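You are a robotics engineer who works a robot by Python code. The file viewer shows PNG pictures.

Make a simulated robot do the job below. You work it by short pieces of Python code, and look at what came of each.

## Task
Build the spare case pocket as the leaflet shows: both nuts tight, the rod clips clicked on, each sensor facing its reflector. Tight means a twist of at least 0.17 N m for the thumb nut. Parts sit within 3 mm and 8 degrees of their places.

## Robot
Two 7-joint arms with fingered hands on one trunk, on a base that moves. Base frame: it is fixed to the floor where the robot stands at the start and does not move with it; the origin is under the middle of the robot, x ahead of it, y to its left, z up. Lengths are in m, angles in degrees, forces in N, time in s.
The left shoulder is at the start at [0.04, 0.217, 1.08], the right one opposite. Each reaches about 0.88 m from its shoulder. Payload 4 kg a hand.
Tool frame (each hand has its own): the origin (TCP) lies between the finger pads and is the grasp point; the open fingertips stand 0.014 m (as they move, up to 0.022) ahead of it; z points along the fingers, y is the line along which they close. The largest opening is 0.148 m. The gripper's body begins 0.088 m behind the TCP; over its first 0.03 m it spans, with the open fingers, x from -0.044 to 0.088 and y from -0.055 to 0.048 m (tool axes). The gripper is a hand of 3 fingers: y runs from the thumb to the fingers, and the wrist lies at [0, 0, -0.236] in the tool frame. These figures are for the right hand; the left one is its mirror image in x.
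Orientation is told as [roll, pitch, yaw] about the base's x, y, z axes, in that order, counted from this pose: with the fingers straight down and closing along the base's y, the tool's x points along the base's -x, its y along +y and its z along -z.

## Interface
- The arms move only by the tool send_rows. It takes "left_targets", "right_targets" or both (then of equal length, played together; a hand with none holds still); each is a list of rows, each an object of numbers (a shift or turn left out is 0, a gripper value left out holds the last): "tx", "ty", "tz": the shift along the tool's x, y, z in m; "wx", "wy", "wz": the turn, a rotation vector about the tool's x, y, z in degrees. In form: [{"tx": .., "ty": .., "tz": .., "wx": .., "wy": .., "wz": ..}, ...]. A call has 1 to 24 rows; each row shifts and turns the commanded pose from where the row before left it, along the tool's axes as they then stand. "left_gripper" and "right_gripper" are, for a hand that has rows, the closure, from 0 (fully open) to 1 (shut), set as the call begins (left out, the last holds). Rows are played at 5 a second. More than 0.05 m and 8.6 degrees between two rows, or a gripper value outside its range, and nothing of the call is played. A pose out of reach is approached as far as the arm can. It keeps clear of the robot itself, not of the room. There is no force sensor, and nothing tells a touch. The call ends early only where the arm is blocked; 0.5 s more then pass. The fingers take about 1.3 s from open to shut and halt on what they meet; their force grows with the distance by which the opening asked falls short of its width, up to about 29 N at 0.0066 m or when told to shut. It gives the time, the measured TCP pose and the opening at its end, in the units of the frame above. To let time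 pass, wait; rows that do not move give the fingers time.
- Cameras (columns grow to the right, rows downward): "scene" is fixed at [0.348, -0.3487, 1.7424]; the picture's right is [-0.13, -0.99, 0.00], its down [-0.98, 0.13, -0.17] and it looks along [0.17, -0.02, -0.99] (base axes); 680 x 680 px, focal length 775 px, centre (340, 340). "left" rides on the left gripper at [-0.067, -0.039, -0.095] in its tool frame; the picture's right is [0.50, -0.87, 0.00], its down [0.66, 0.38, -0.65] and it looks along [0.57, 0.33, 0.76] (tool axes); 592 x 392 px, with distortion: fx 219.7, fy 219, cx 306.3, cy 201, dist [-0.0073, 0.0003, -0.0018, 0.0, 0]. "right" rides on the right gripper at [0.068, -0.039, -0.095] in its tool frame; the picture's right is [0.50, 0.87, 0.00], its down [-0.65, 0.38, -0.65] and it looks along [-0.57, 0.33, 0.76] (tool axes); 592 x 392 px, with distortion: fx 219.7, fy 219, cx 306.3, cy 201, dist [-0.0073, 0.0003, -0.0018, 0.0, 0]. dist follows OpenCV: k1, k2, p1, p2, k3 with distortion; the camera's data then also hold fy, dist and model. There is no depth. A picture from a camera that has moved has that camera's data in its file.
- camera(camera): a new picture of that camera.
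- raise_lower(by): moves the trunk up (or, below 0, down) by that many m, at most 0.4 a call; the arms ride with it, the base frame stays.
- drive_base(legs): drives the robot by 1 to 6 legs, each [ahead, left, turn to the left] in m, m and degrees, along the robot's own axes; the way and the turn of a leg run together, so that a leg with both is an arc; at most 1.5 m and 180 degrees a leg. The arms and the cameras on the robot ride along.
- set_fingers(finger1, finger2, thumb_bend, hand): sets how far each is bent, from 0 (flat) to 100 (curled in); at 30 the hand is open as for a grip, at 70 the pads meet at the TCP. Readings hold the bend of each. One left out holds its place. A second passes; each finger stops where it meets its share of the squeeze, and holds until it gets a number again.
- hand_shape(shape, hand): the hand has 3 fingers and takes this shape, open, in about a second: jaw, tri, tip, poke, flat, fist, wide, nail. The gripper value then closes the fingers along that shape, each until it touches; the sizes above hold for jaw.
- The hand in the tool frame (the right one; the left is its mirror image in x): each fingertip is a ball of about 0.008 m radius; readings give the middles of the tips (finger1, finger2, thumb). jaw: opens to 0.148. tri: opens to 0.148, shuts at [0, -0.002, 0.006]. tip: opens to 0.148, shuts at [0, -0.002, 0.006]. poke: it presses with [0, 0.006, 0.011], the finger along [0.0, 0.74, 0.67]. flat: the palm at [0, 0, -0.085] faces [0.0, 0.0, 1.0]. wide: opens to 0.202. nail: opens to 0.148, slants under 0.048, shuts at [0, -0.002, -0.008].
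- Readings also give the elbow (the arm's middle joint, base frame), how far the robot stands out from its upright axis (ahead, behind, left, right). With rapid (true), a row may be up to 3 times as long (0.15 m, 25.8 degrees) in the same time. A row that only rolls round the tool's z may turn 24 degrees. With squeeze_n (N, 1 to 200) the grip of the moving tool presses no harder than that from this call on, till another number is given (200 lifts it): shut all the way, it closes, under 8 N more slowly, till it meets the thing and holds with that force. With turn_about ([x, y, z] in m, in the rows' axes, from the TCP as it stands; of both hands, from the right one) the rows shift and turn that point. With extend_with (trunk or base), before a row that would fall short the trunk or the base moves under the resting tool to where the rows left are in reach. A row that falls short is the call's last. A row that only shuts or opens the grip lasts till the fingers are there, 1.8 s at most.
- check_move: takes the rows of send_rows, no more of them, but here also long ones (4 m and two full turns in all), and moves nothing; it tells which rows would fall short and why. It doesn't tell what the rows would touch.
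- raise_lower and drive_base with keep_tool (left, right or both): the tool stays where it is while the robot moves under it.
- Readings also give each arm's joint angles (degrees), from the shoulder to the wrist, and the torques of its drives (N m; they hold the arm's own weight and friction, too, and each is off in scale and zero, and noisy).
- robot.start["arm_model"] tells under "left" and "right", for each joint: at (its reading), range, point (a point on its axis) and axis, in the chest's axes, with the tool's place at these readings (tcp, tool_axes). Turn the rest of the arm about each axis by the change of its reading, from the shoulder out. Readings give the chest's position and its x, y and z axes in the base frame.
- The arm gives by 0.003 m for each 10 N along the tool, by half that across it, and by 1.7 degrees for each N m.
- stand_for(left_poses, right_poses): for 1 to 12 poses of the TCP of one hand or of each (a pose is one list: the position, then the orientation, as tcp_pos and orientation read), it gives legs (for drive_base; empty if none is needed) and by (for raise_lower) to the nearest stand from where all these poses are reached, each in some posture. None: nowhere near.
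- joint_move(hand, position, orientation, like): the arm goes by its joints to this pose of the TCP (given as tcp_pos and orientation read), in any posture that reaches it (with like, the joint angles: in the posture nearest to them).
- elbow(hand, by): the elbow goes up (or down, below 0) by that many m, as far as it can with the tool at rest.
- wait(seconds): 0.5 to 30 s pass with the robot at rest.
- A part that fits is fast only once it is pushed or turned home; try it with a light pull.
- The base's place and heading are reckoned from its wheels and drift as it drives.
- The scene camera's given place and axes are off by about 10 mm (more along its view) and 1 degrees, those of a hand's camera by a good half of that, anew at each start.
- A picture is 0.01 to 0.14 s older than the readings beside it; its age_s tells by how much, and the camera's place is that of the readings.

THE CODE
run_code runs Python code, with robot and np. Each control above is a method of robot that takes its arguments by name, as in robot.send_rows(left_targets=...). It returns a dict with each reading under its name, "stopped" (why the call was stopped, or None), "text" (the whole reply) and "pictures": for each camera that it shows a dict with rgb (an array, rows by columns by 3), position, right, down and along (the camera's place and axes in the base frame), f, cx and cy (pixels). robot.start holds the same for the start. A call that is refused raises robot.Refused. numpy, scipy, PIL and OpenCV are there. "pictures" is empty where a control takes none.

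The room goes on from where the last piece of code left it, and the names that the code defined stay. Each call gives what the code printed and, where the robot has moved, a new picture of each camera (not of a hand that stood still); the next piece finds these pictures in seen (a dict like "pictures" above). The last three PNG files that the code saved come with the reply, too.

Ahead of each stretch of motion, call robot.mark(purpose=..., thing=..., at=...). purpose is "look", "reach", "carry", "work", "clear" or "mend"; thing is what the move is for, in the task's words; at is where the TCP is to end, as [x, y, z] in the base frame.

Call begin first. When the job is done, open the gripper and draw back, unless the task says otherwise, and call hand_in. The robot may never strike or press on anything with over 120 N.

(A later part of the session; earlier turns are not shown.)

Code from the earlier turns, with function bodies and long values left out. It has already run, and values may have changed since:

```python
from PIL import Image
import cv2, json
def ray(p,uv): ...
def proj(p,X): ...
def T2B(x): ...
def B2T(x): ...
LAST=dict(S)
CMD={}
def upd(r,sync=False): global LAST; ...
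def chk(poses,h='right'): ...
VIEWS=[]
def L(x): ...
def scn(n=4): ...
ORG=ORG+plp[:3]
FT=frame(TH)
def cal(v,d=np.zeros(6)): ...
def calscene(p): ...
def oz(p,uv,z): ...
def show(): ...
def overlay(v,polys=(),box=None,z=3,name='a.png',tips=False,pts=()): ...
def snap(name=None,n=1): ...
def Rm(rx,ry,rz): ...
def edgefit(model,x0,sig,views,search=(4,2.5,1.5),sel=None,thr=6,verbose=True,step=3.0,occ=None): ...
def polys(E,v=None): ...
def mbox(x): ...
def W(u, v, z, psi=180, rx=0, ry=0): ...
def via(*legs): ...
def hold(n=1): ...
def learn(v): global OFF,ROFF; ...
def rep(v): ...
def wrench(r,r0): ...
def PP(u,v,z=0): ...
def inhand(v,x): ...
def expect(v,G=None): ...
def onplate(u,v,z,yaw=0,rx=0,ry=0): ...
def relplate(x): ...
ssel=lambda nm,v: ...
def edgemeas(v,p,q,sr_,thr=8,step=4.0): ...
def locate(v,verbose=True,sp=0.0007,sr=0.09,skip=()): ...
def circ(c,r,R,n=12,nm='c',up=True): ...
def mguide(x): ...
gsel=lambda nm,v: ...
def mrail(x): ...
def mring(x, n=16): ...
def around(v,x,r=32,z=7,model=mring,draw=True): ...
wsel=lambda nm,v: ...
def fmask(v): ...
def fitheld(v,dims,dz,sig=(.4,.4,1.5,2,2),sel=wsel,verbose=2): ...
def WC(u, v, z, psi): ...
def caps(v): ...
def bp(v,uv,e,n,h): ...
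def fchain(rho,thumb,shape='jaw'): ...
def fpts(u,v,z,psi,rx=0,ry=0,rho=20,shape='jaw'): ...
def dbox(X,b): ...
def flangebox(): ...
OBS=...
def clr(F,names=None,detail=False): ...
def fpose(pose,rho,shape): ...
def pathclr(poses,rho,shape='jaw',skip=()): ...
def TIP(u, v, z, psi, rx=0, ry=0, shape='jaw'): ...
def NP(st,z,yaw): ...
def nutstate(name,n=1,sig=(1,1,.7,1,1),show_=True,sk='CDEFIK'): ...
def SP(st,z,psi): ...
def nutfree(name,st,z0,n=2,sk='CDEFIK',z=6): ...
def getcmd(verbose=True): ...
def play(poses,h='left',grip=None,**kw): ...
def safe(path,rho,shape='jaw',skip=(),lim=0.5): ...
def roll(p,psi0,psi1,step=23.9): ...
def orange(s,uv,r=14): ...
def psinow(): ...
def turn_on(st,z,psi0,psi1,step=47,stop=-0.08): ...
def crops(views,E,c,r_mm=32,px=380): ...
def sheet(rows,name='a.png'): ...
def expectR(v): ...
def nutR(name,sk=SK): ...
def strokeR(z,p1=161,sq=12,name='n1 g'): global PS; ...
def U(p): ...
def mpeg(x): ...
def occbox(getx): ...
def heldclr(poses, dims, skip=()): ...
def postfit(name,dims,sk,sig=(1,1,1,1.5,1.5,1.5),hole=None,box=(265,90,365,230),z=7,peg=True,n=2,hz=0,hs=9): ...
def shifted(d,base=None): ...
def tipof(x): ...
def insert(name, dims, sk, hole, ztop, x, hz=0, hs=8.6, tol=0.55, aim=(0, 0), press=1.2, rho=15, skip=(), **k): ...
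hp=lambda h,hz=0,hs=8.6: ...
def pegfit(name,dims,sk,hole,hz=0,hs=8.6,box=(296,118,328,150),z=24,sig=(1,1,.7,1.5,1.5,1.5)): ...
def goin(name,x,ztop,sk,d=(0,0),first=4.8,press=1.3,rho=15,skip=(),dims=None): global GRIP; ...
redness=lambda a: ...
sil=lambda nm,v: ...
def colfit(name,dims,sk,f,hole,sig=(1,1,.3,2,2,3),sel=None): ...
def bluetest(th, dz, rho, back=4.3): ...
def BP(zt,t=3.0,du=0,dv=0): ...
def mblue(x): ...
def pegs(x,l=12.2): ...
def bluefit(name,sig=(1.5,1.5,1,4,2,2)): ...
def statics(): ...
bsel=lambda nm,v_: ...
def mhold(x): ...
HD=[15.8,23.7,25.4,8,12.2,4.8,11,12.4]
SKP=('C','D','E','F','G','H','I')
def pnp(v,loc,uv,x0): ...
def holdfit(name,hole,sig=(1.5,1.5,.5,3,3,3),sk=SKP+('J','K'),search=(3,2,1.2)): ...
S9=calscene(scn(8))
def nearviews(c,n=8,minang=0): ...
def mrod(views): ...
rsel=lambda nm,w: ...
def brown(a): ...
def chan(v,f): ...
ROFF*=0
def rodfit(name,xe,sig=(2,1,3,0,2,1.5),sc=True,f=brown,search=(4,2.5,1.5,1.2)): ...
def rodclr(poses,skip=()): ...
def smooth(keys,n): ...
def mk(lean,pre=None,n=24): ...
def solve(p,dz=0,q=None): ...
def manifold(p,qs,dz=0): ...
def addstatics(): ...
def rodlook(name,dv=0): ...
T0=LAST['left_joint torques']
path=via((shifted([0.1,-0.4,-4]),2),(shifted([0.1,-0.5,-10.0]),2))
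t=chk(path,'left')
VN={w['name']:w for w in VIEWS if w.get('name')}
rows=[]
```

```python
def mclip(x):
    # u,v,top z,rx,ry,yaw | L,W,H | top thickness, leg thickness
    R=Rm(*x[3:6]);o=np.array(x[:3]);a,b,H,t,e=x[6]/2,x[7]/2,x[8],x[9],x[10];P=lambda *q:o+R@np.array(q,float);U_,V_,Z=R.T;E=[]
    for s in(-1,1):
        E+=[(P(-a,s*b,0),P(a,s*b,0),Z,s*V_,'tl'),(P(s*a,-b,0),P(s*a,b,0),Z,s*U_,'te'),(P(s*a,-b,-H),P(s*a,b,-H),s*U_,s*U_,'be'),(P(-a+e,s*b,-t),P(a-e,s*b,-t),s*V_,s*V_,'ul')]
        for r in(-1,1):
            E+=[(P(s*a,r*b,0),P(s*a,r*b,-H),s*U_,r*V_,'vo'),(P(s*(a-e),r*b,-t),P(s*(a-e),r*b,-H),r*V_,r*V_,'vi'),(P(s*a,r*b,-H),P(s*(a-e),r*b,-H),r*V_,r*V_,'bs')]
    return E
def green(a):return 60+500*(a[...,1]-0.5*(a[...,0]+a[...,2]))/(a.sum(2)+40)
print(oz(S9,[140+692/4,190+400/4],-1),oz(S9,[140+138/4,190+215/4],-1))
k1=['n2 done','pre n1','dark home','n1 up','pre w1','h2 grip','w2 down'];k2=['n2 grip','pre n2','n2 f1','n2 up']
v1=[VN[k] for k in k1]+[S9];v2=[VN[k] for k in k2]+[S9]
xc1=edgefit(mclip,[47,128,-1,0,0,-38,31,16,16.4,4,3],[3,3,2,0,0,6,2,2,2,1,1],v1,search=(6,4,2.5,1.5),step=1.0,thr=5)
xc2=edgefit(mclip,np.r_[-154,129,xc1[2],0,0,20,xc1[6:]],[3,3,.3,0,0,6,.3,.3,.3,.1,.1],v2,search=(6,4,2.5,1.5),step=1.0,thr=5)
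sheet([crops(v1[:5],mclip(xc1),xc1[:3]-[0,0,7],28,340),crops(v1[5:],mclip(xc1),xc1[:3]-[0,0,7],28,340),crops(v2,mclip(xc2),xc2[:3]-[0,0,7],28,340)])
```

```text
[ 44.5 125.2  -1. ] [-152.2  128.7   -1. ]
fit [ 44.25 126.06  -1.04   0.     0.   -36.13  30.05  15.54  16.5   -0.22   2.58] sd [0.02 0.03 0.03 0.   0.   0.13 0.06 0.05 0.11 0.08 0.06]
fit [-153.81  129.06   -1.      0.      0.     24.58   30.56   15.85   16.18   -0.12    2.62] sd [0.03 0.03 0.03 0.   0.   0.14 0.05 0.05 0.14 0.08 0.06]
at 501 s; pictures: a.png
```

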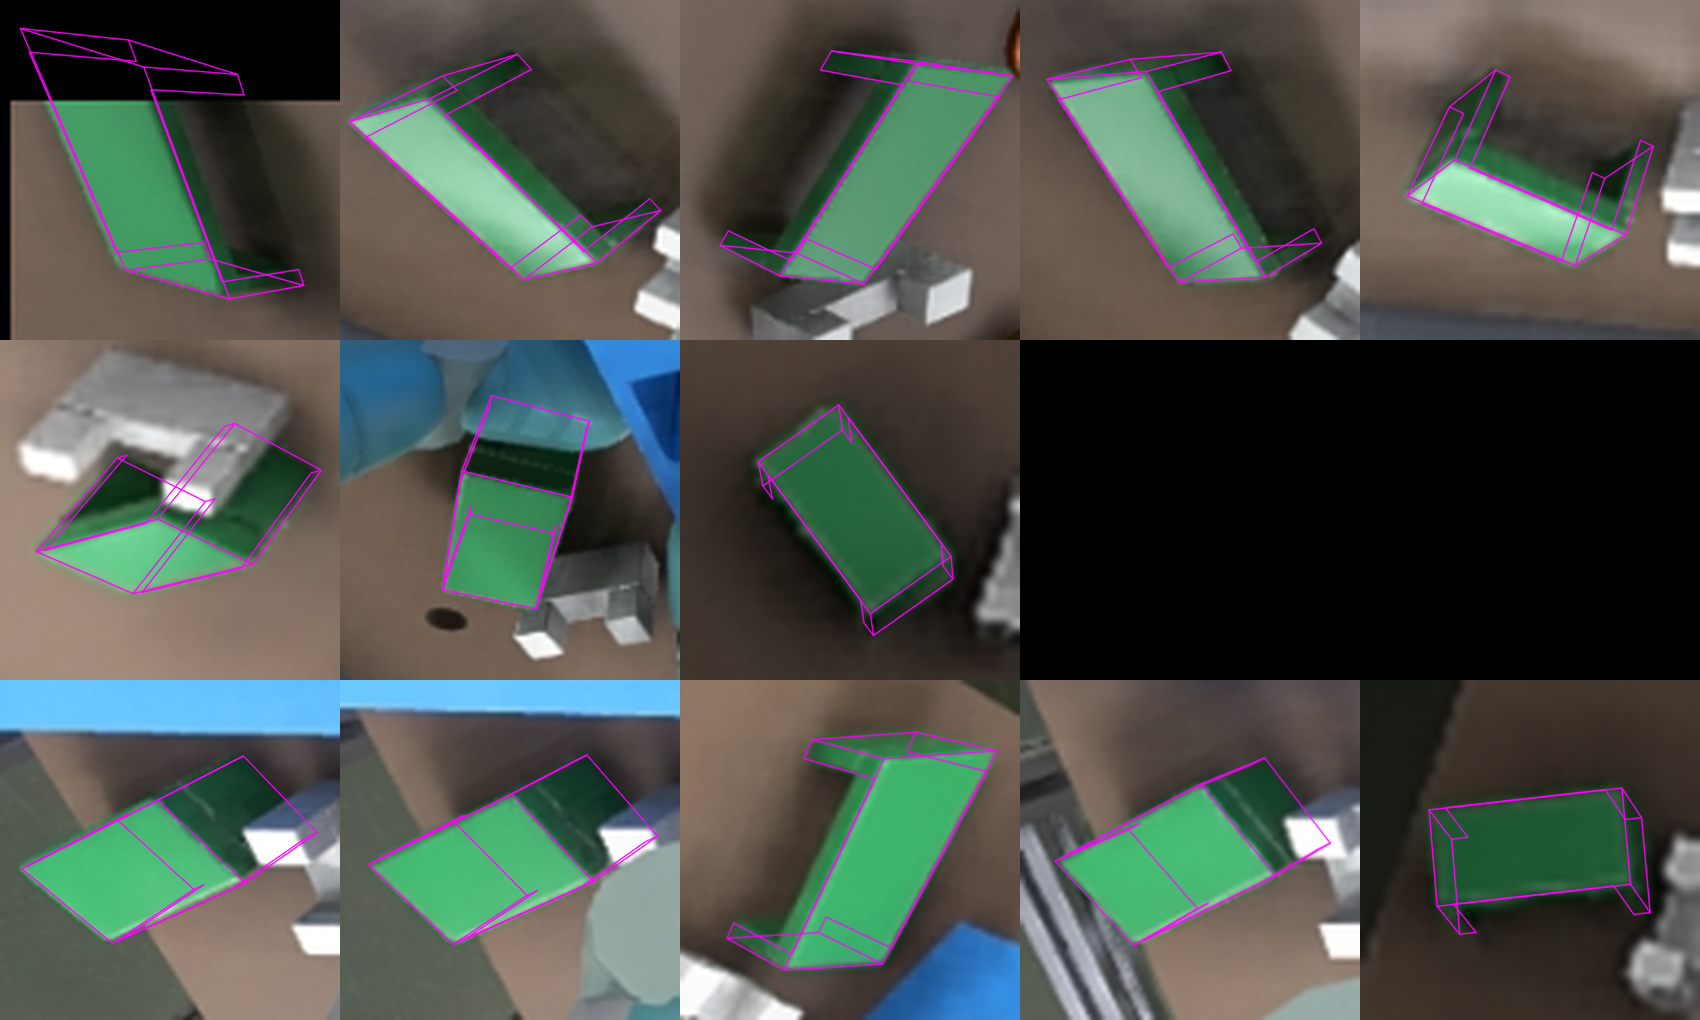

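```python
xc1=edgefit(mclip,np.r_[xc1[:6],30.4,15.8,16.3,4.5,2.8],[1,1,1,0,0,2,1,1,1,1,.5],v1,search=(1.8,1.2),step=1.0,thr=4)
xc2=edgefit(mclip,np.r_[xc2[:6],xc1[6:]],[1,1,.3,0,0,2,.3,.3,.3,.3,.3],v2,search=(1.8,1.2),step=1.0,thr=4)
print(oz(S9,[140+782/4,190+395/4],6),oz(S9,[140+768/4,190+445/4],6),oz(S9,[140+213/4,190+221/4],6),oz(S9,[140+197/4,190+270/4],6))
kc=[VN[k] for k in('w2 down','h2 grip','pre w2','pre w1')]+[S9]
cr1=edgefit(mbox,[71.5,129.5,4,0,0,0.5,6,25,21.4],[2,2,4,0,0,1,1,2,4],kc,search=(4,2.5,1.5),step=1.0,thr=6)
kd=[VN[k] for k in('n2 grip','n2 f1','n2 up')]+[S9]
cr2=edgefit(mbox,np.r_[-128.5,128,cr1[2:]],[2,2,.1,0,0,1,.1,.1,.1],kd,search=(4,2.5,1.5),step=1.0,thr=6)
sheet([crops(v1[1:6],mclip(xc1),xc1[:3]-[0,0,7],28,340),crops(kc,mbox(cr1),cr1[:3]-[0,0,9],24,340),crops(kd,mbox(cr2),cr2[:3]-[0,0,9],24,340)])
```

```text
fit [ 44.24 126.07  -1.07   0.     0.   -36.24  30.09  15.58  16.42   4.45   2.6 ] sd [0.02 0.03 0.03 0.   0.   0.13 0.06 0.05 0.11 0.08 0.06]
fit [-153.82  129.09   -0.98    0.      0.     24.47   30.58   15.8    16.21    3.96    2.69] sd [0.03 0.03 0.03 0.   0.   0.14 0.05 0.05 0.14 0.1  0.08]
[ 72.9 134.5   6. ] [ 73.7 117.    6. ] [-125.7  132.9    6. ] [-125.1  115.4    6. ]
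fit [ 71.78 129.06   3.97   0.     0.     0.01   7.54  26.57  21.67] sd [0.04 0.05 0.05 0.   0.   0.21 0.09 0.1  0.1 ]
fit [-128.54  127.43    3.73    0.      0.      0.65    7.76   26.58   21.61] sd [0.04 0.08 0.07 0.   0.   0.23 0.05 0.09 0.08]
at 501 s; pictures: a.png
```

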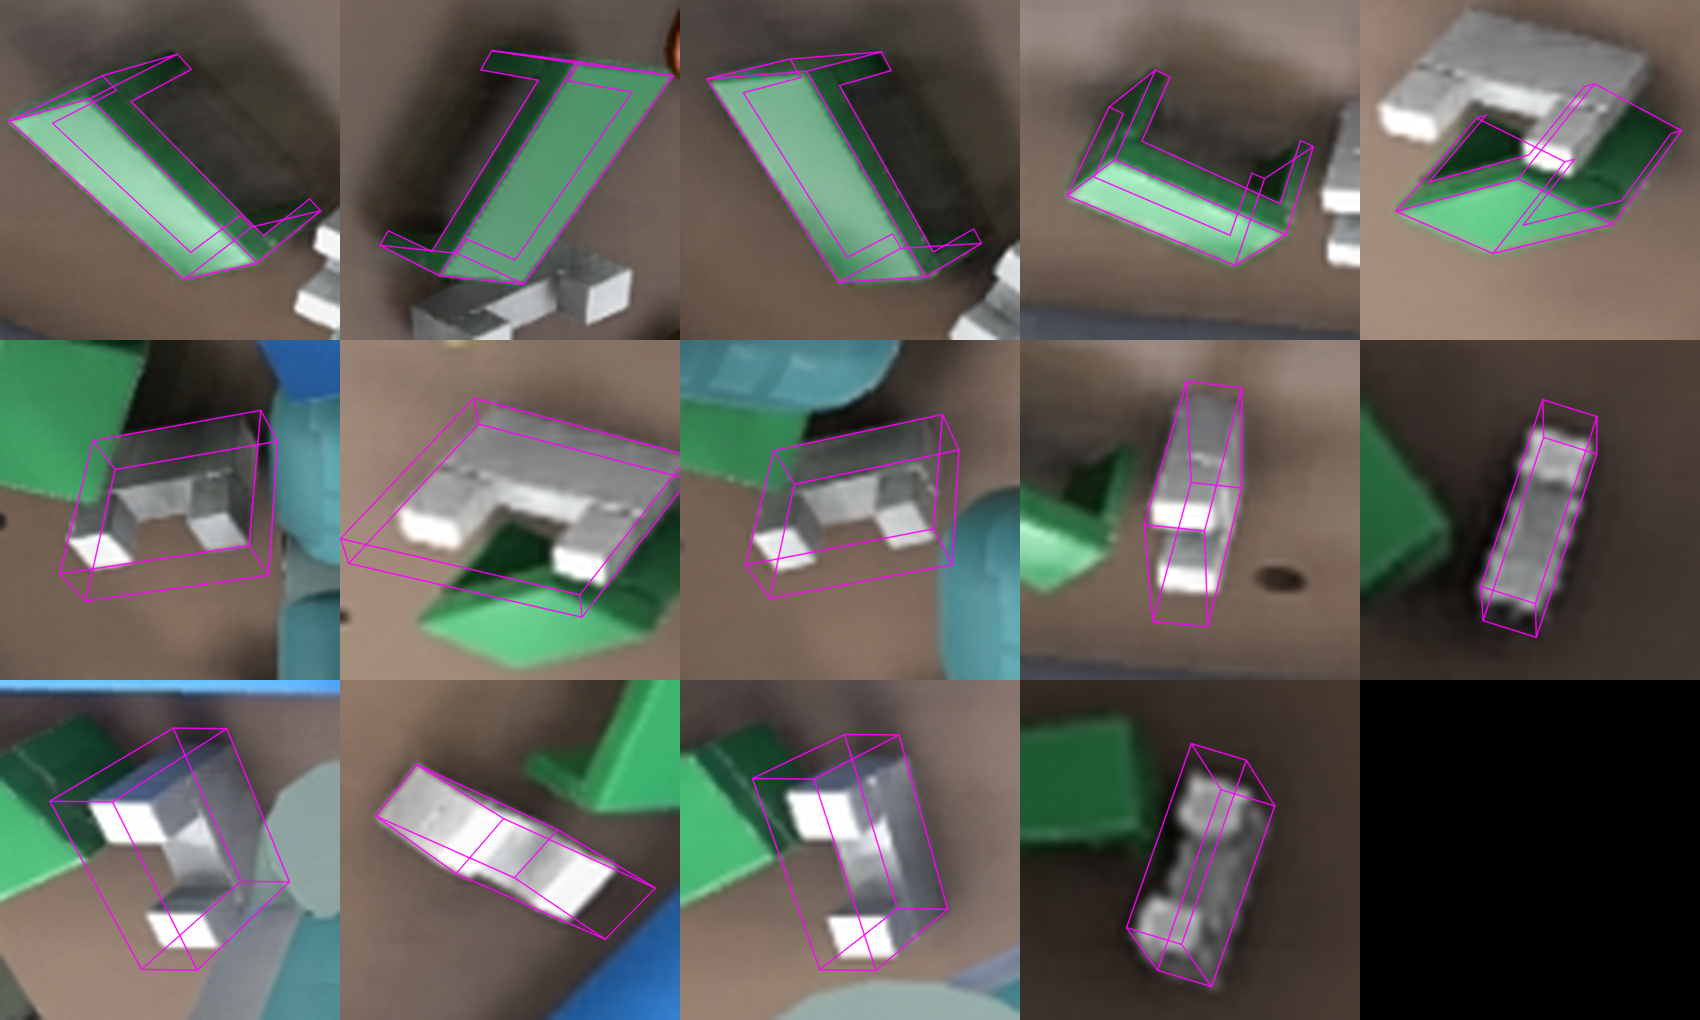

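```python
CD=[30.4,15.8,16.3,4.2,2.7]
OBS['clip1']=np.r_[xc1[:2],-1.05,0,0,xc1[5],CD[:3]];OBS['clip2']=np.r_[xc2[:2],-1.05,0,0,xc2[5],CD[:3]]
OBS['cr1']=np.r_[72,127.3,1.5,0,0,0,8,24,19];OBS['cr2']=np.r_[-128,126,1.5,0,0,0,8,24,19]
OBS['rodP']=np.r_[onplate(0,-47,23.3),284,10,10]
OFF=np.array([0.5,1.1,-0.9])
def clipgrasp(xc,single,z,c=3.9):
    # finger 2 alone on the side at bearing `single`, thumb and finger 1 on the far corners
    e=np.array([np.cos(np.radians(single)),np.sin(np.radians(single))]);return TIP(*(xc[:2]-c*e),z,(single+210)%360)
g2=clipgrasp(xc2,xc2[5]+270,-3.25);print(clr(fpose(g2,24.5,'jaw'),['clip2','cr2'],True))
g1=clipgrasp(xc1,xc1[5]+90,-3.25);print(clr(fpose(g1,24.5,'jaw'),['clip1','cr1','rH','flange'],True))
for nm,p in(('J',TIP(*PP(-136.1,-47,27.7),31.3)),('K',TIP(*PP(136.1,-47,27.7),211.3))):print(nm,{k:a for k,a in clr(fpose(p,[20.5,18.4,20.5],'jaw'),None,True).items() if min(a)<15})
up=shifted([0,-0.3,14])
path=via((up,7),(W(-25,-62,55,15),22),(W(-85,-35,98,50),35),(W(-140,60,85,105),40),(W(-155,125,62,140),30))
print(len(path),pathclr(path,19.2,'nail'));print(chk(path[:24],'left')[:300])
```

```text
{'clip2': [2.2, 4.7, 2.2], 'cr2': [39.8, 5.5, 9.2]}
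{'flange': [45.4, 126.4, 95.8], 'clip1': [2.2, 4.7, 2.2], 'cr1': [13.9, 3.2, 42.4], 'rH': [26.3, 93.1, 97.8]}
J {'hJ': [0.8, -1.1, 0.8], 'rodP': [5.5, 5.2, 5.5]}
K {'nutR': [75.5, 61.1, 9.4], 'blueP': [51.4, 51.5, 5.1], 'hK': [0.7, -1.2, 0.8], 'rodP': [5.5, 5.2, 5.5]}
22 {'flange': 20.0, 'plate': 13.9, 'nutL': 24.5, 'blueP': 1.3, 'rodP': 0.2}
every row is in reach
left fingertips at the last pose, as now bent (base frame): [[0.674, -0.156, 0.809], [0.658, -0.164, 0.809], [0.675, -0.179, 0.807]]
at 501 s; pictures: scene
```

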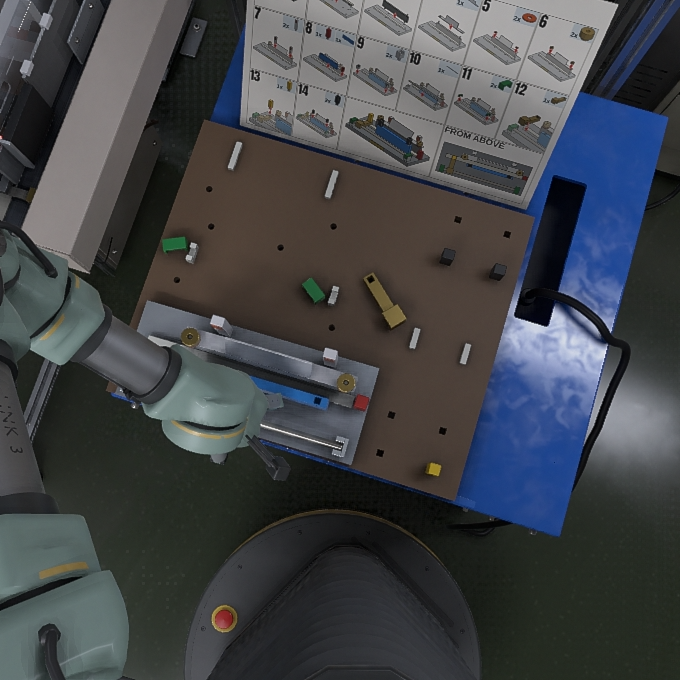

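```python
robot.mark(purpose='clear',thing='rod',at=L(up[0]))
play(hold(2),grip=0.85);show()
play(path[:2])
v,xe,S=rodlook('rod left')
robot.mark(purpose='reach',thing='left rod clip',at=L(g2[0]))
play(path[2:])
upd(robot.set_fingers(finger1=61,finger2=61,thumb_bend=61,hand='left'));show()
```

```text
shape nail w 0.0224 bend [69.0, 69.0, 57.0] tips [[-17.0, 10.0, -9.1], [17.1, 10.1, -7.7], [-0.2, -19.6, -8.6]]
true [  2.11 -59.94  23.57] psi 0.93 tilt [2.36 1.62] true-cmd [-1.24  0.58  0.95] [ 0.02 -0.16 -0.04]
expect [  0.52 -47.88  29.69   2.32  -0.16  -0.04]
shape fingers w 0.0095 bend [71.0, 71.0, 61.0] tips [[-12.3, 7.5, -4.3], [12.1, 6.4, -4.2], [0.0, -14.4, -6.1]]
at 510 s; pictures: scene, left, a.png
```

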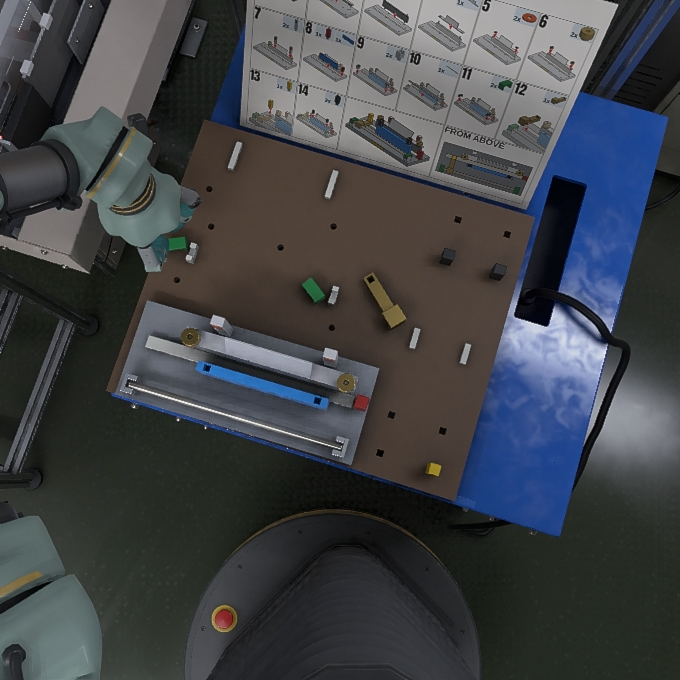

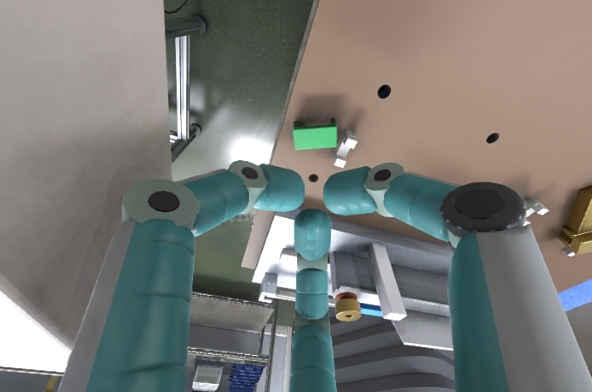

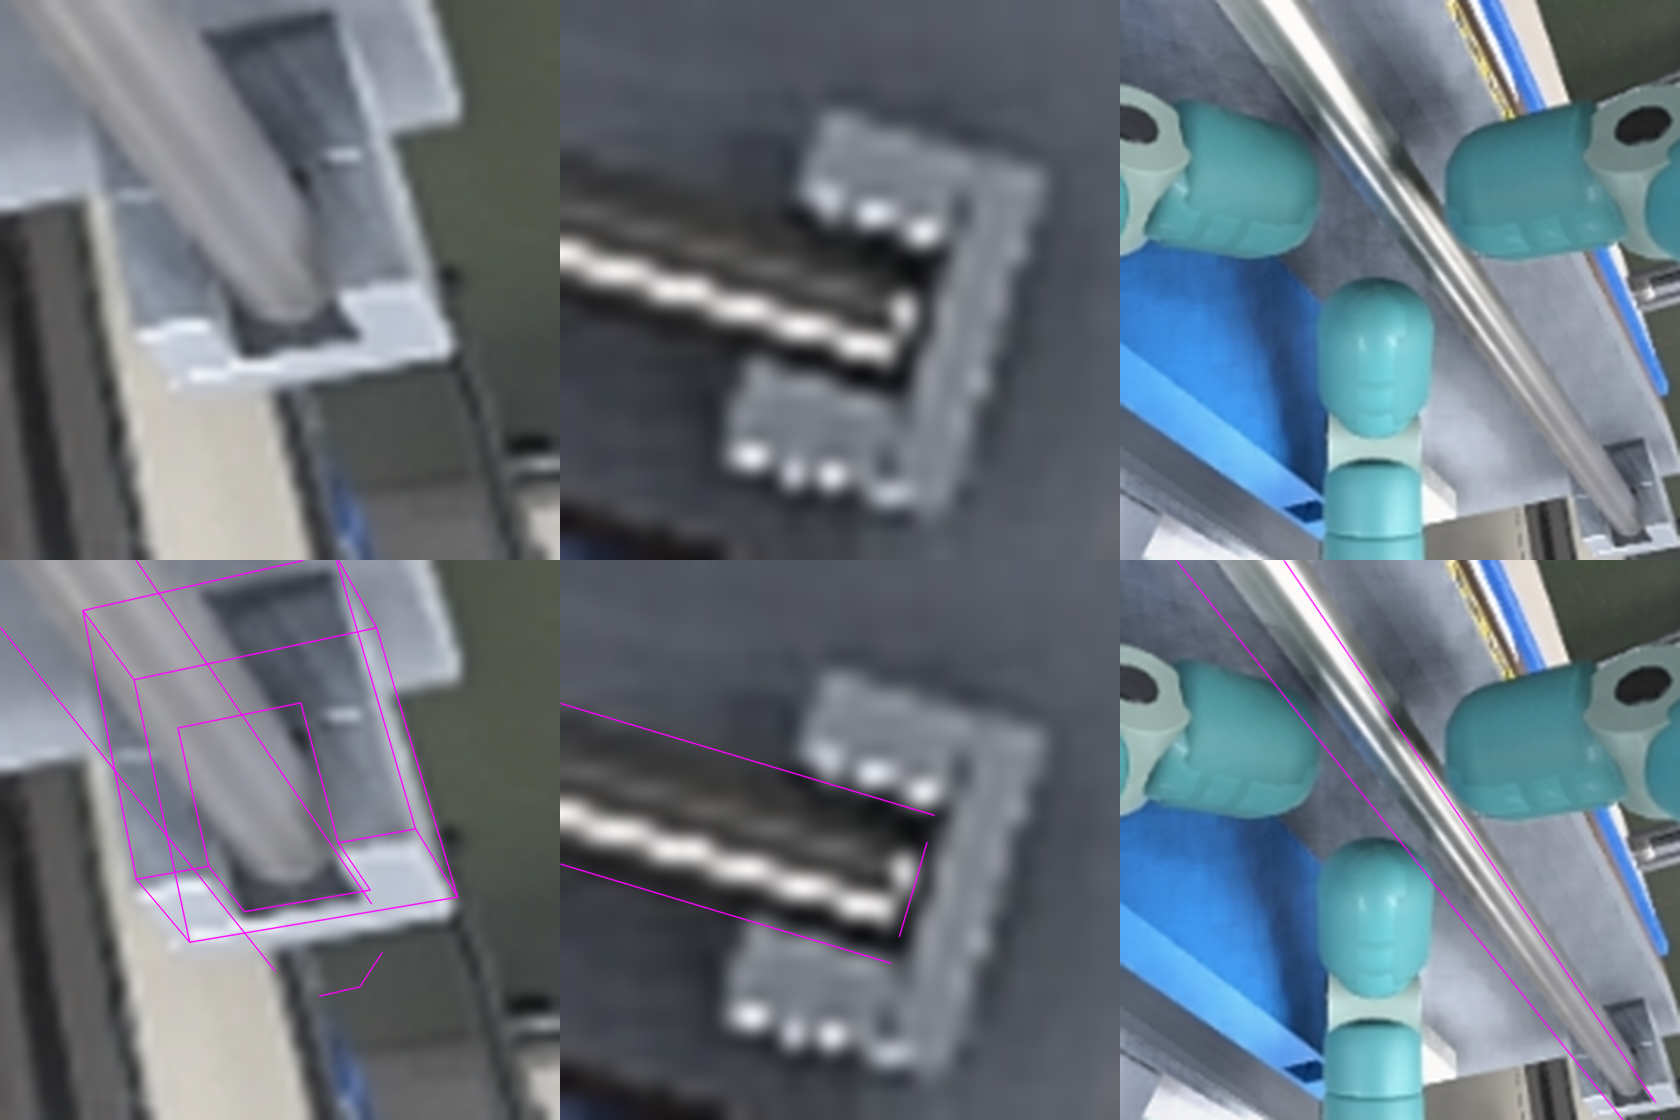

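```python
v=locate(snap('pre c2 nail',2),skip=SKP+('J','K','eB','eF'));rep(v)
# the machine's near top edge: a line in the scene picture and in the hand picture
for z in(-50,0,30,60,90,120,150):
    a=oz(S9,[200,22],z);b=oz(S9,[88,270],z);p=a+(b-a)*(150-a[1])/(b[1]-a[1]);q=a+(b-a)*(60-a[1])/(b[1]-a[1])
    print(z,p.round(0),proj(v,T2B(p/1e3)).round(0),proj(v,T2B(q/1e3)).round(0))
print([f[:,:3].min(0).round(0) for f in fpose(CMD['left'],82,'jaw')])
Image.fromarray(cv2.resize(v['rgb'],None,fx=2.5,fy=2.5,interpolation=cv2.INTER_CUBIC)).save('b.png')
```

```text
pre c2 nail {'t4': 0.32, 't8': 0.17, 't9': 0.02} eL(31)0.00 d [ 0.77  0.68 -0.35] sd [0.17 0.18 0.33]
true [-154.33  124.61   62.29] psi 140.02 tilt [ 0.19 -0.17] true-cmd [ 1.17  0.71 -0.61] [ 0.19 -0.17  0.02]
-50 [-264.  150.  -50.] [181.  32.] [176. 140.]
0 [-244.  150.    0.] [181.  54.] [174. 175.]
30 [-232.  150.   30.] [180.  73.] [173. 203.]
60 [-220.  150.   60.] [178. 102.] [171. 239.]
90 [-208.  150.   90.] [176. 150.] [170. 288.]
120 [-196.  150.  120.] [173. 239.] [167. 356.]
150 [-184.  150.  150.] [165. 475.] [163. 456.]
[array([-247.,  133.,   56.]), array([-140.,   37.,   56.]), array([-126.,  159.,   56.])]
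at 510 s; pictures: b.png
```

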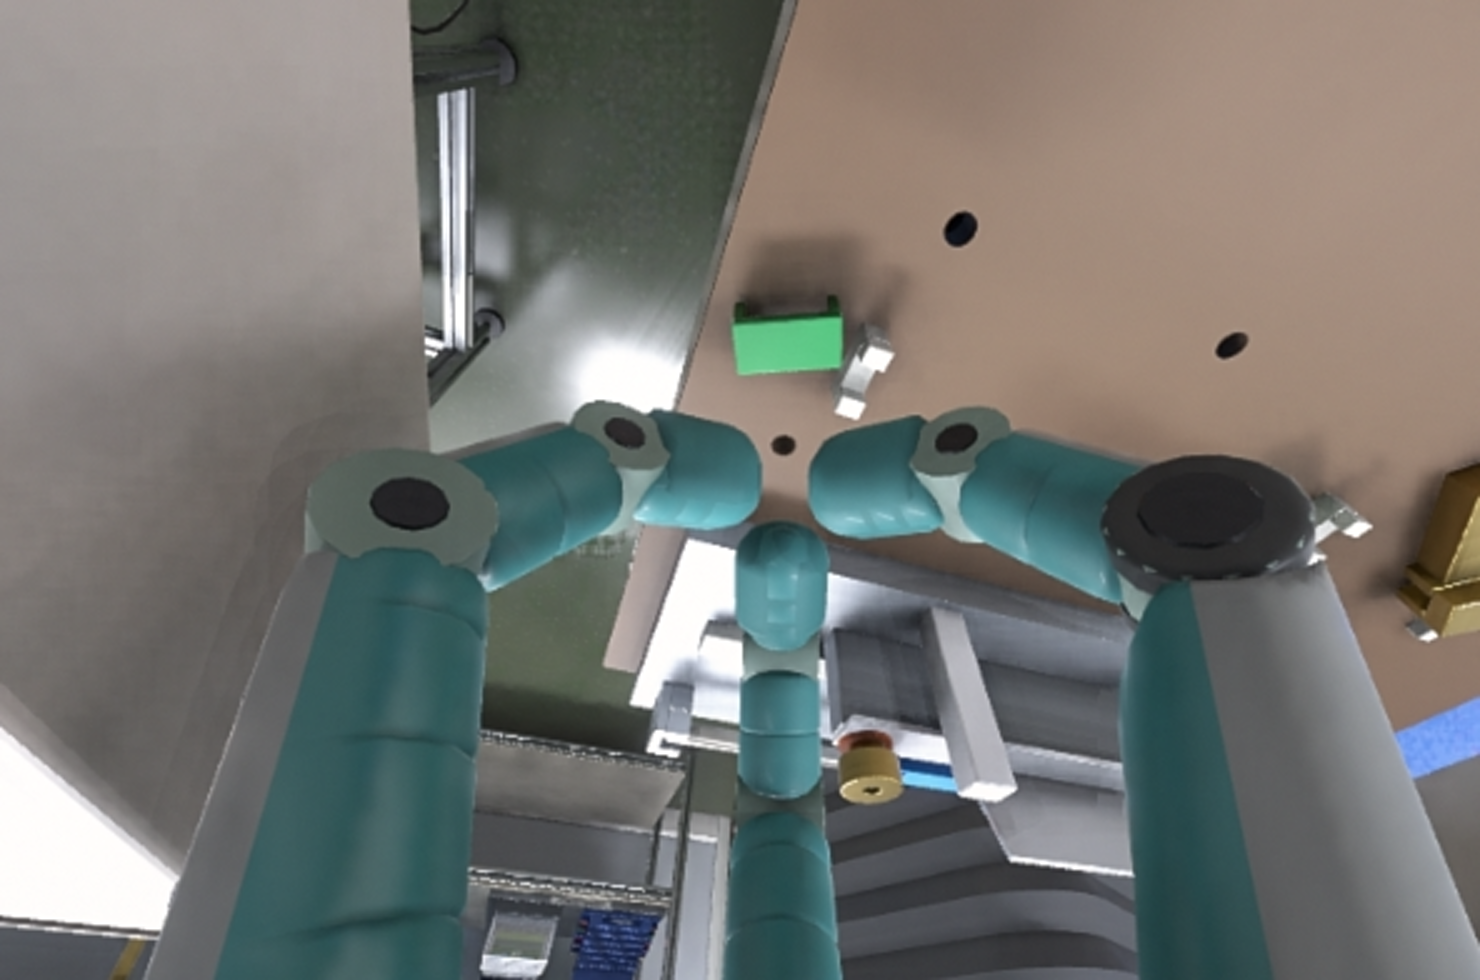

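```python
Image.fromarray(S9['rgb']).crop((0,0,260,320)).resize((780,960),Image.LANCZOS).save('a.png')
def planeof(w,p,q):
    a=ray(w,np.array(p,float));b=ray(w,np.array(q,float));n=FT.T@np.cross(np.ravel(a),np.ravel(b));n/=np.linalg.norm(n);return n,n@(B2T(w['position'])*1e3)
print(B2T(v['position'])*1e3)
for nm,(p,q) in dict(top=((0,274),(72,354)),low=((164,2),(171,175))).items():
    n,d=planeof(v,p,q);print(nm,n.round(3),round(d,1))
for z in(-100,-50,0,50,100,150,200):
    o=[]
    for p,q in(((0,274),(72,354)),((164,2),(171,175))):
        n,d=planeof(v,p,q);X=np.array([[(d-n[1]*y-n[2]*z)/n[0],y,z] for y in(60,250)]);o.append((X[:,0].round(0),proj(S9,ORG+X/1e3@FT.T).round(0).tolist()))
    print(z,o)
```

```text
[-182.4296  191.9486  148.0389]
top [-0.492  0.033  0.87 ] 224.9
low [-0.905 -0.001  0.425] 227.9
-100 [(array([-630., -617.]), [[-131.0, 210.0], [-73.0, 98.0]]), (array([-299., -299.]), [[78.0, 277.0], [124.0, 159.0]])]
-50 [(array([-542., -529.]), [[-94.0, 217.0], [-35.0, 100.0]]), (array([-275., -275.]), [[82.0, 273.0], [129.0, 150.0]])]
0 [(array([-453., -441.]), [[-54.0, 224.0], [8.0, 101.0]]), (array([-252., -252.]), [[86.0, 269.0], [136.0, 141.0]])]
50 [(array([-365., -352.]), [[-9.0, 233.0], [54.0, 103.0]]), (array([-228., -228.]), [[91.0, 264.0], [143.0, 130.0]])]
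100 [(array([-276., -264.]), [[41.0, 242.0], [106.0, 104.0]]), (array([-205., -205.]), [[96.0, 259.0], [151.0, 118.0]])]
150 [(array([-188., -175.]), [[97.0, 252.0], [165.0, 107.0]]), (array([-181., -182.]), [[102.0, 254.0], [159.0, 105.0]])]
200 [(array([-99., -87.]), [[160.0, 264.0], [230.0, 109.0]]), (array([-158., -158.]), [[109.0, 248.0], [169.0, 90.0]])]
at 510 s; pictures: a.png
```

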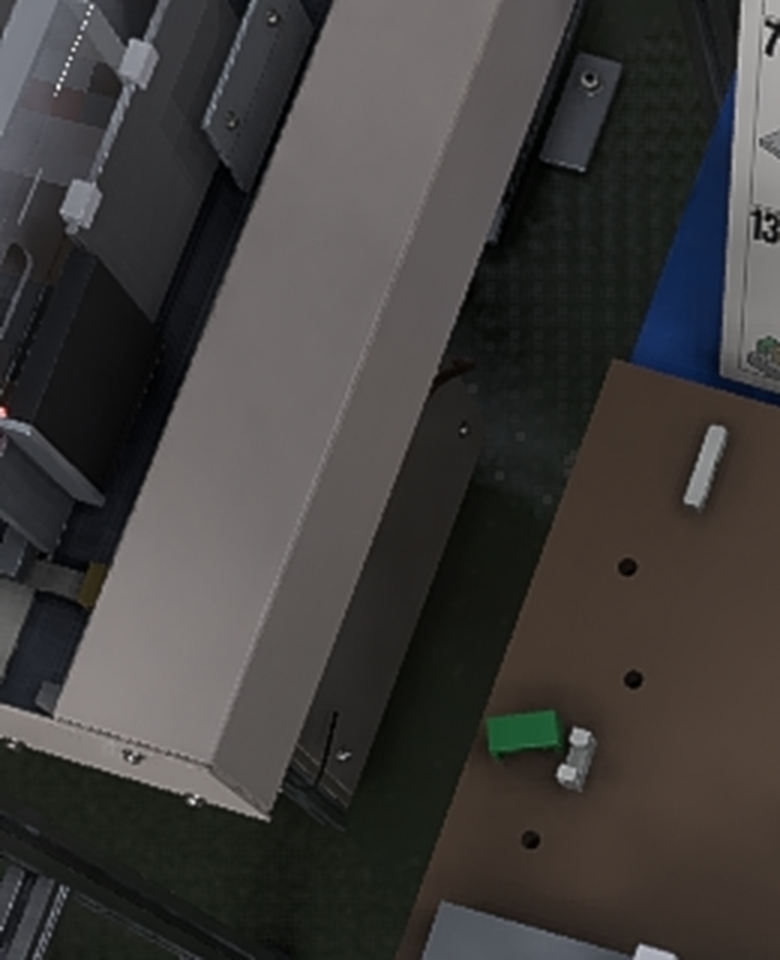

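```python
r=robot.camera(camera='left');print({k:r[k] for k in r if k in('left_bend','left_fingertips','left_shape','left_width')})
def line2(n1,d1,n2,d2,y):
    A=np.array([[n1[0],n1[2]],[n2[0],n2[2]]]);return np.linalg.solve(A,[d1-n1[1]*y,d2-n2[1]*y]).round(1)
ts=planeof(S9,(213/3,765/3),(501/3,0));ls=planeof(S9,(270/3,818/3),(578/3,0))
th=planeof(v,(0,274),(72,354));lh=planeof(v,(164,2),(171,175))
for y in(60,150,250):print(y,'top',line2(*ts,*th,y),'low',line2(*ls,*lh,y))
print(oz(S9,(213/3,765/3),128),oz(S9,(501/3,0),128),oz(S9,(270/3,818/3),57),oz(S9,(578/3,0),57))
ws=[VN[k] for k in('n2 grip','pre n2','n2 up')]+[w for w in VIEWS if w.get('name')=='h2 left']+[v]
mach=np.r_[-226-45,330,128,0,0,0,90,560,72]
sheet([[overlay(w,polys(mbox(mach)),z=1,name=None) for w in ws[:3]],[overlay(w,polys(mbox(mach)),z=1,name=None) for w in ws[3:]]])
```

```text
{}
60 top [-223.4  129.9] low [-214.8   79. ]
150 top [-226.8  124.6] low [-218.2   71.9]
250 top [-230.4  118.7] low [-221.9   64. ]
[-224.1   51.4  128. ] [-228.2  391.6  128. ] [-223.2   48.4   57. ] [-226.   440.8   57. ]
at 510 s; pictures: a.png
```

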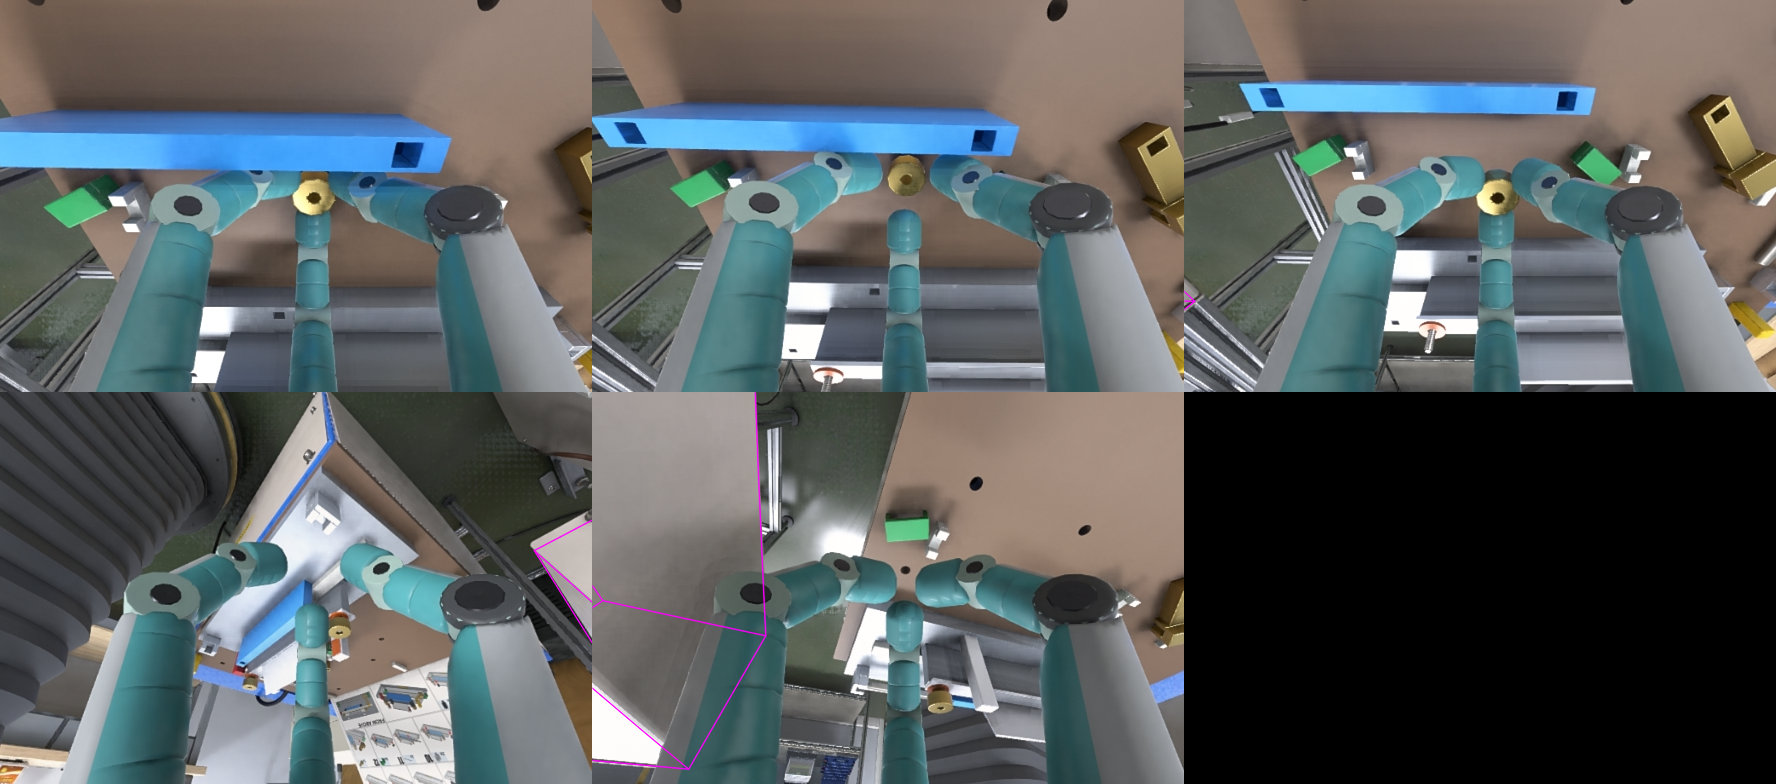

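```python
OBS['mach']=np.r_[-225-45,330,128,0,0,0,90,562,72]
print('now',clr(fpose(CMD['left'],15,'nail'),['mach'],True),clr(fpose(CMD['left'],19,'nail'),['mach'],True))
side=W(-112,136,56,143)
print({k:a for k,a in clr(fpose(side,82,'jaw'),None,True).items() if min(a)<30},{k:a for k,a in clr(fpose(side,82,'nail'),None,True).items() if min(a)<30})
pre=shifted([0,0,19],g2)
robot.mark(purpose='mend',thing='left rod clip',at=L(side[0]))
play(via((side,25)))
upd(robot.hand_shape(shape='jaw',hand='left'));show()
robot.mark(purpose='reach',thing='left rod clip',at=L(g2[0]))
path=via((W(-120,136,50,143.5),3),(W(-135,135,38,144),8),(W(-152,133,27,144.5),10),(pre,5))
safe(path[3:],24);print(pathclr(path[:5],45))
play(path,grip=0.78,squeeze_n=30);show()
v=locate(snap('pre c2',2),skip=SKP+('J','K','eB','eF'));rep(v)
xc=edgefit(mclip,np.r_[xc2[:2],-1.05,0,0,xc2[5],CD],[1,1,.2,0,0,2,.3,.3,.3,.3,.3],[v],search=(2.5,1.5),step=1.0,thr=4)
sheet([crops([v],None,xc[:3]-[0,0,6],26,700)+crops([v],mclip(xc),xc[:3]-[0,0,6],26,700)])
```

```text
now {'mach': [3.9, 67.1, 71.6]} {'mach': [1.1, 68.5, 74.2]}
{'guide': [154.1, 26.1, 170.0], 'nutL': [156.0, 21.9, 166.2], 'rG': [152.8, 11.8, 144.0], 'mach': [11.4, 122.6, 131.9]} {'guide': [154.9, 28.7, 170.7], 'nutL': [157.5, 19.4, 169.7], 'rG': [156.2, 9.9, 148.1], 'mach': [-0.1, 124.5, 134.8]}
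shape jaw w 0.1393 bend [31.0, 30.0, 32.0] tips [[-69.9, 39.8, 7.3], [69.0, 39.7, 6.5], [-0.1, -78.4, 7.9]]
clear {'clip2': 11.3, 'cr2': 11.8, 'mach': 6.3} rows 9 ['every row is in reach']
{'mach': 23.9}
shape jaw w 0.0321 bend [62.0, 62.0, 61.0] tips [[-20.1, 11.3, 5.8], [19.6, 10.6, 5.0], [-0.7, -23.3, 6.0]]
pre c2 {'t8': 0.11} eL(31)0.00 d [ 0.39 -0.4   0.57] sd [0.26 0.18 0.54]
true [-155.85  132.16   20.7 ] psi 144.56 tilt [-0.29 -0.19] true-cmd [ 0.08  0.62 -1.55] [-0.29 -0.19  0.09]
fit [-153.58  128.95   -1.03    0.      0.     24.59   30.58   15.27   16.55    4.38    2.68] sd [0.08 0.14 0.19 0.   0.   0.3  0.1  0.14 0.17 0.15 0.15]
at 515 s; pictures: scene, left, a.png
```

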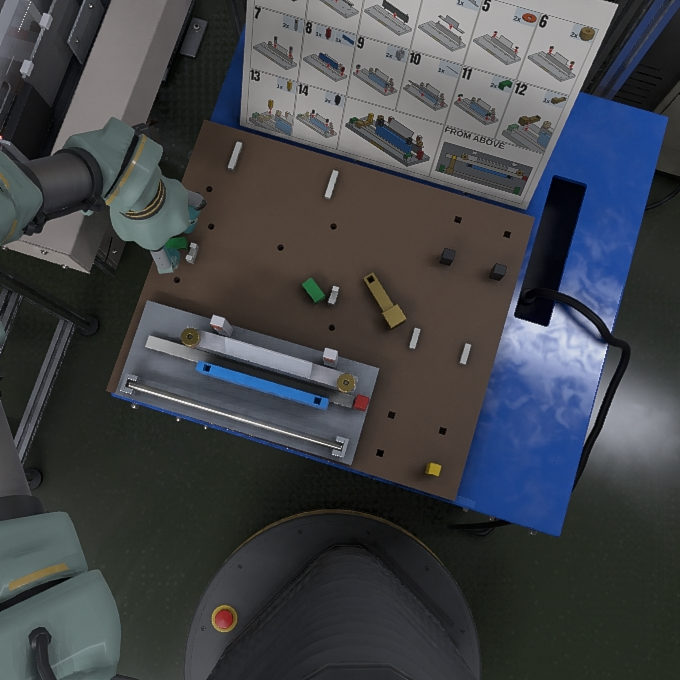

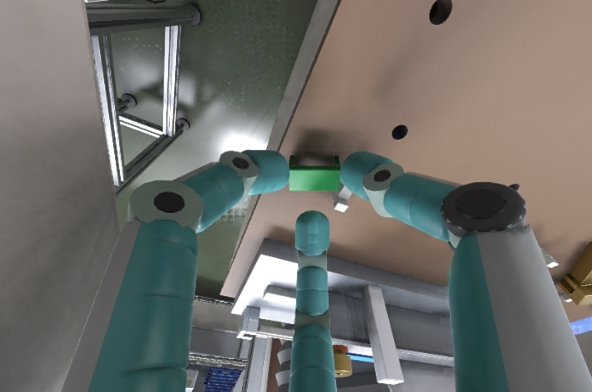

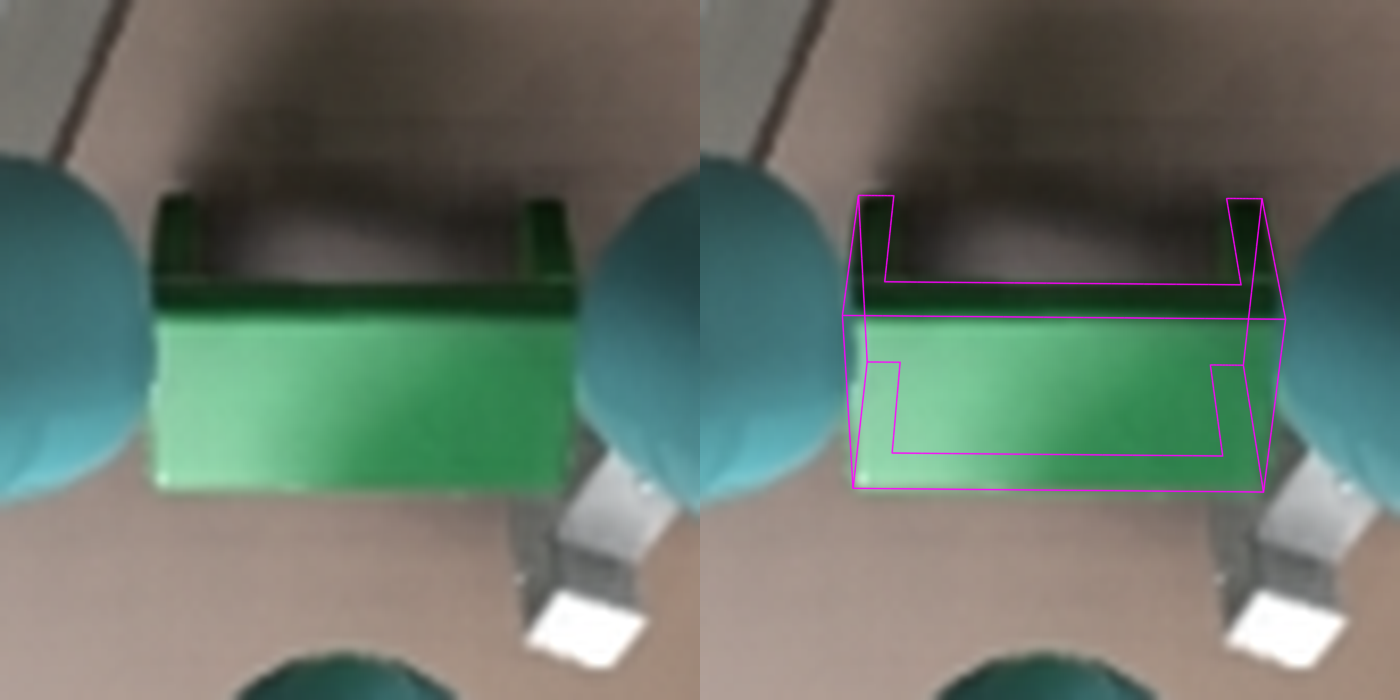

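```python
upd(robot.set_fingers(finger1=62.3,finger2=61,thumb_bend=62,hand='left'));show()
w=snap('pre c2 f',1);print((np.array(w['tips'])*1e3).round(1))
sheet([[overlay(v,box=(220,130,410,270),z=4,name=None),overlay(w,box=(220,130,410,270),z=4,name=None)]])
```

```text
shape fingers w 0.0246 bend [62.0, 62.0, 62.0] tips [[-20.2, 12.0, 6.5], [21.2, 11.7, 5.3], [1.2, -22.5, 5.8]]
[[-20.2  12.    6.5]
 [ 21.2  11.7   5.3]
 [  1.2 -22.5   5.8]]
at 516 s; pictures: scene, left, a.png
```

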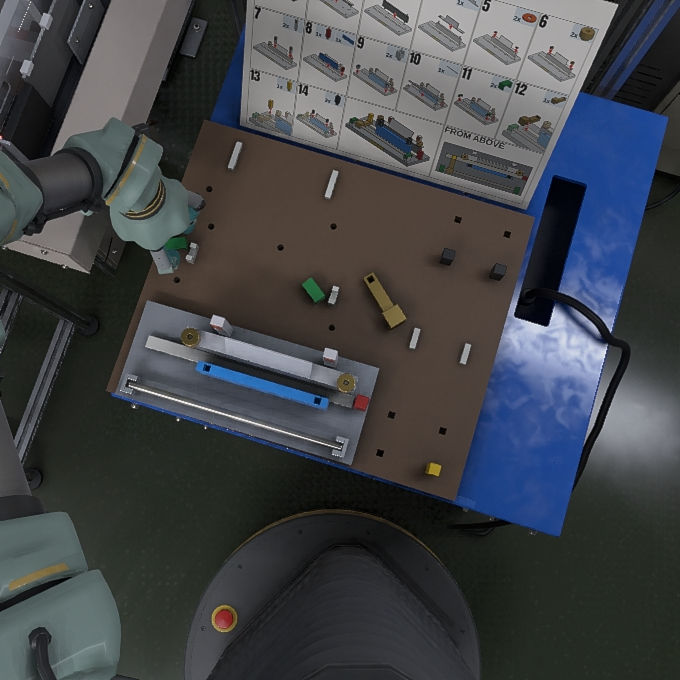

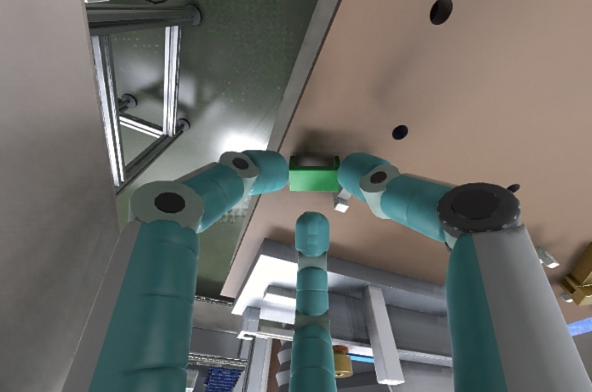

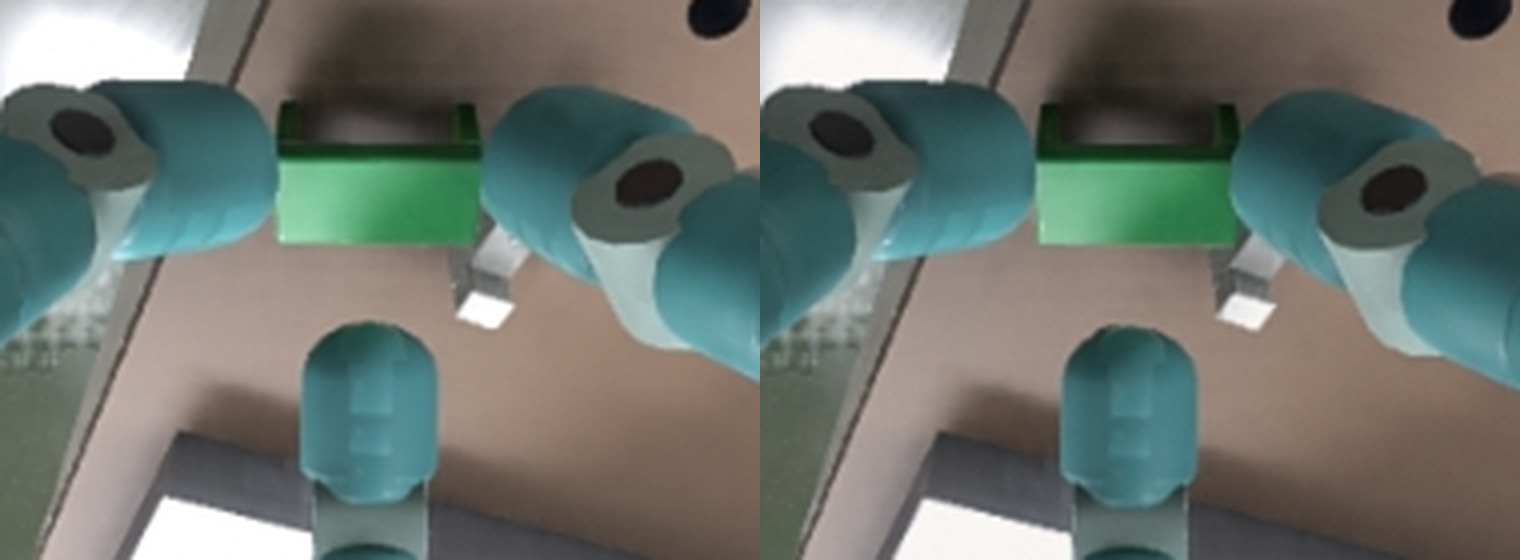

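```python
learn(v);ROFF*=0.5;OFF[2]=-1.2
g2=clipgrasp(np.r_[-153.65,129.0],294.55,-3.3,c=4.0)
play(safe(via((g2,6)),[23.3,24,22.3]))
upd(robot.set_fingers(finger1=64,finger2=72,thumb_bend=63.1,hand='left'));show()
def clipfit(name,xe,sig=(1.5,1.5,.3,2,2,3),sk=SKP+('J','K','eB','eF'),extra=None,search=(2.5,1.5,1.2),box=(265,140,365,235),loc=True):
    v=snap(name,2)
    if loc:v=locate(v,skip=sk)
    rep(v);xe=np.r_[xe(v) if callable(xe) else xe[:6],CD]
    x=edgefit(mclip,xe,list(sig)+[0]*5,[v],search=search,step=1.0,thr=4);print('expect',relplate(xe),'fit',relplate(x),'in hand',inhand(v,x)[0].round(2))
    sheet([[overlay(v,box=box,z=8,name=None),overlay(v,polys(mclip(x))+(polys(extra) if extra else []),box=box,z=8,name=None)]]);return v,x
CD=[30.5,15.6,16.3,4.2,2.7]
v,x=clipfit('c2 grip',np.r_[-153.65,129,-1.05,0,0,24.55])
```

```text
clear {'clip2': 0.2, 'cr2': 5.4, 'mach': 6.4} rows 4 ['every row is in reach']
Traceback (most recent call last):
  File "code227", line 3, in <module>
    play(safe(via((g2,6)),[23.3,24,22.3]))
         ~~~~^^^^^^^^^^^^^^^^^^^^^^^^^^^^
  File "code102", line 26, in safe
    assert all(d>=lim for d in c.values()),'too close'
           ~~~^^^^^^^^^^^^^^^^^^^^^^^^^^^^
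AssertionError: too close
at 516 s; pictures: scene
```

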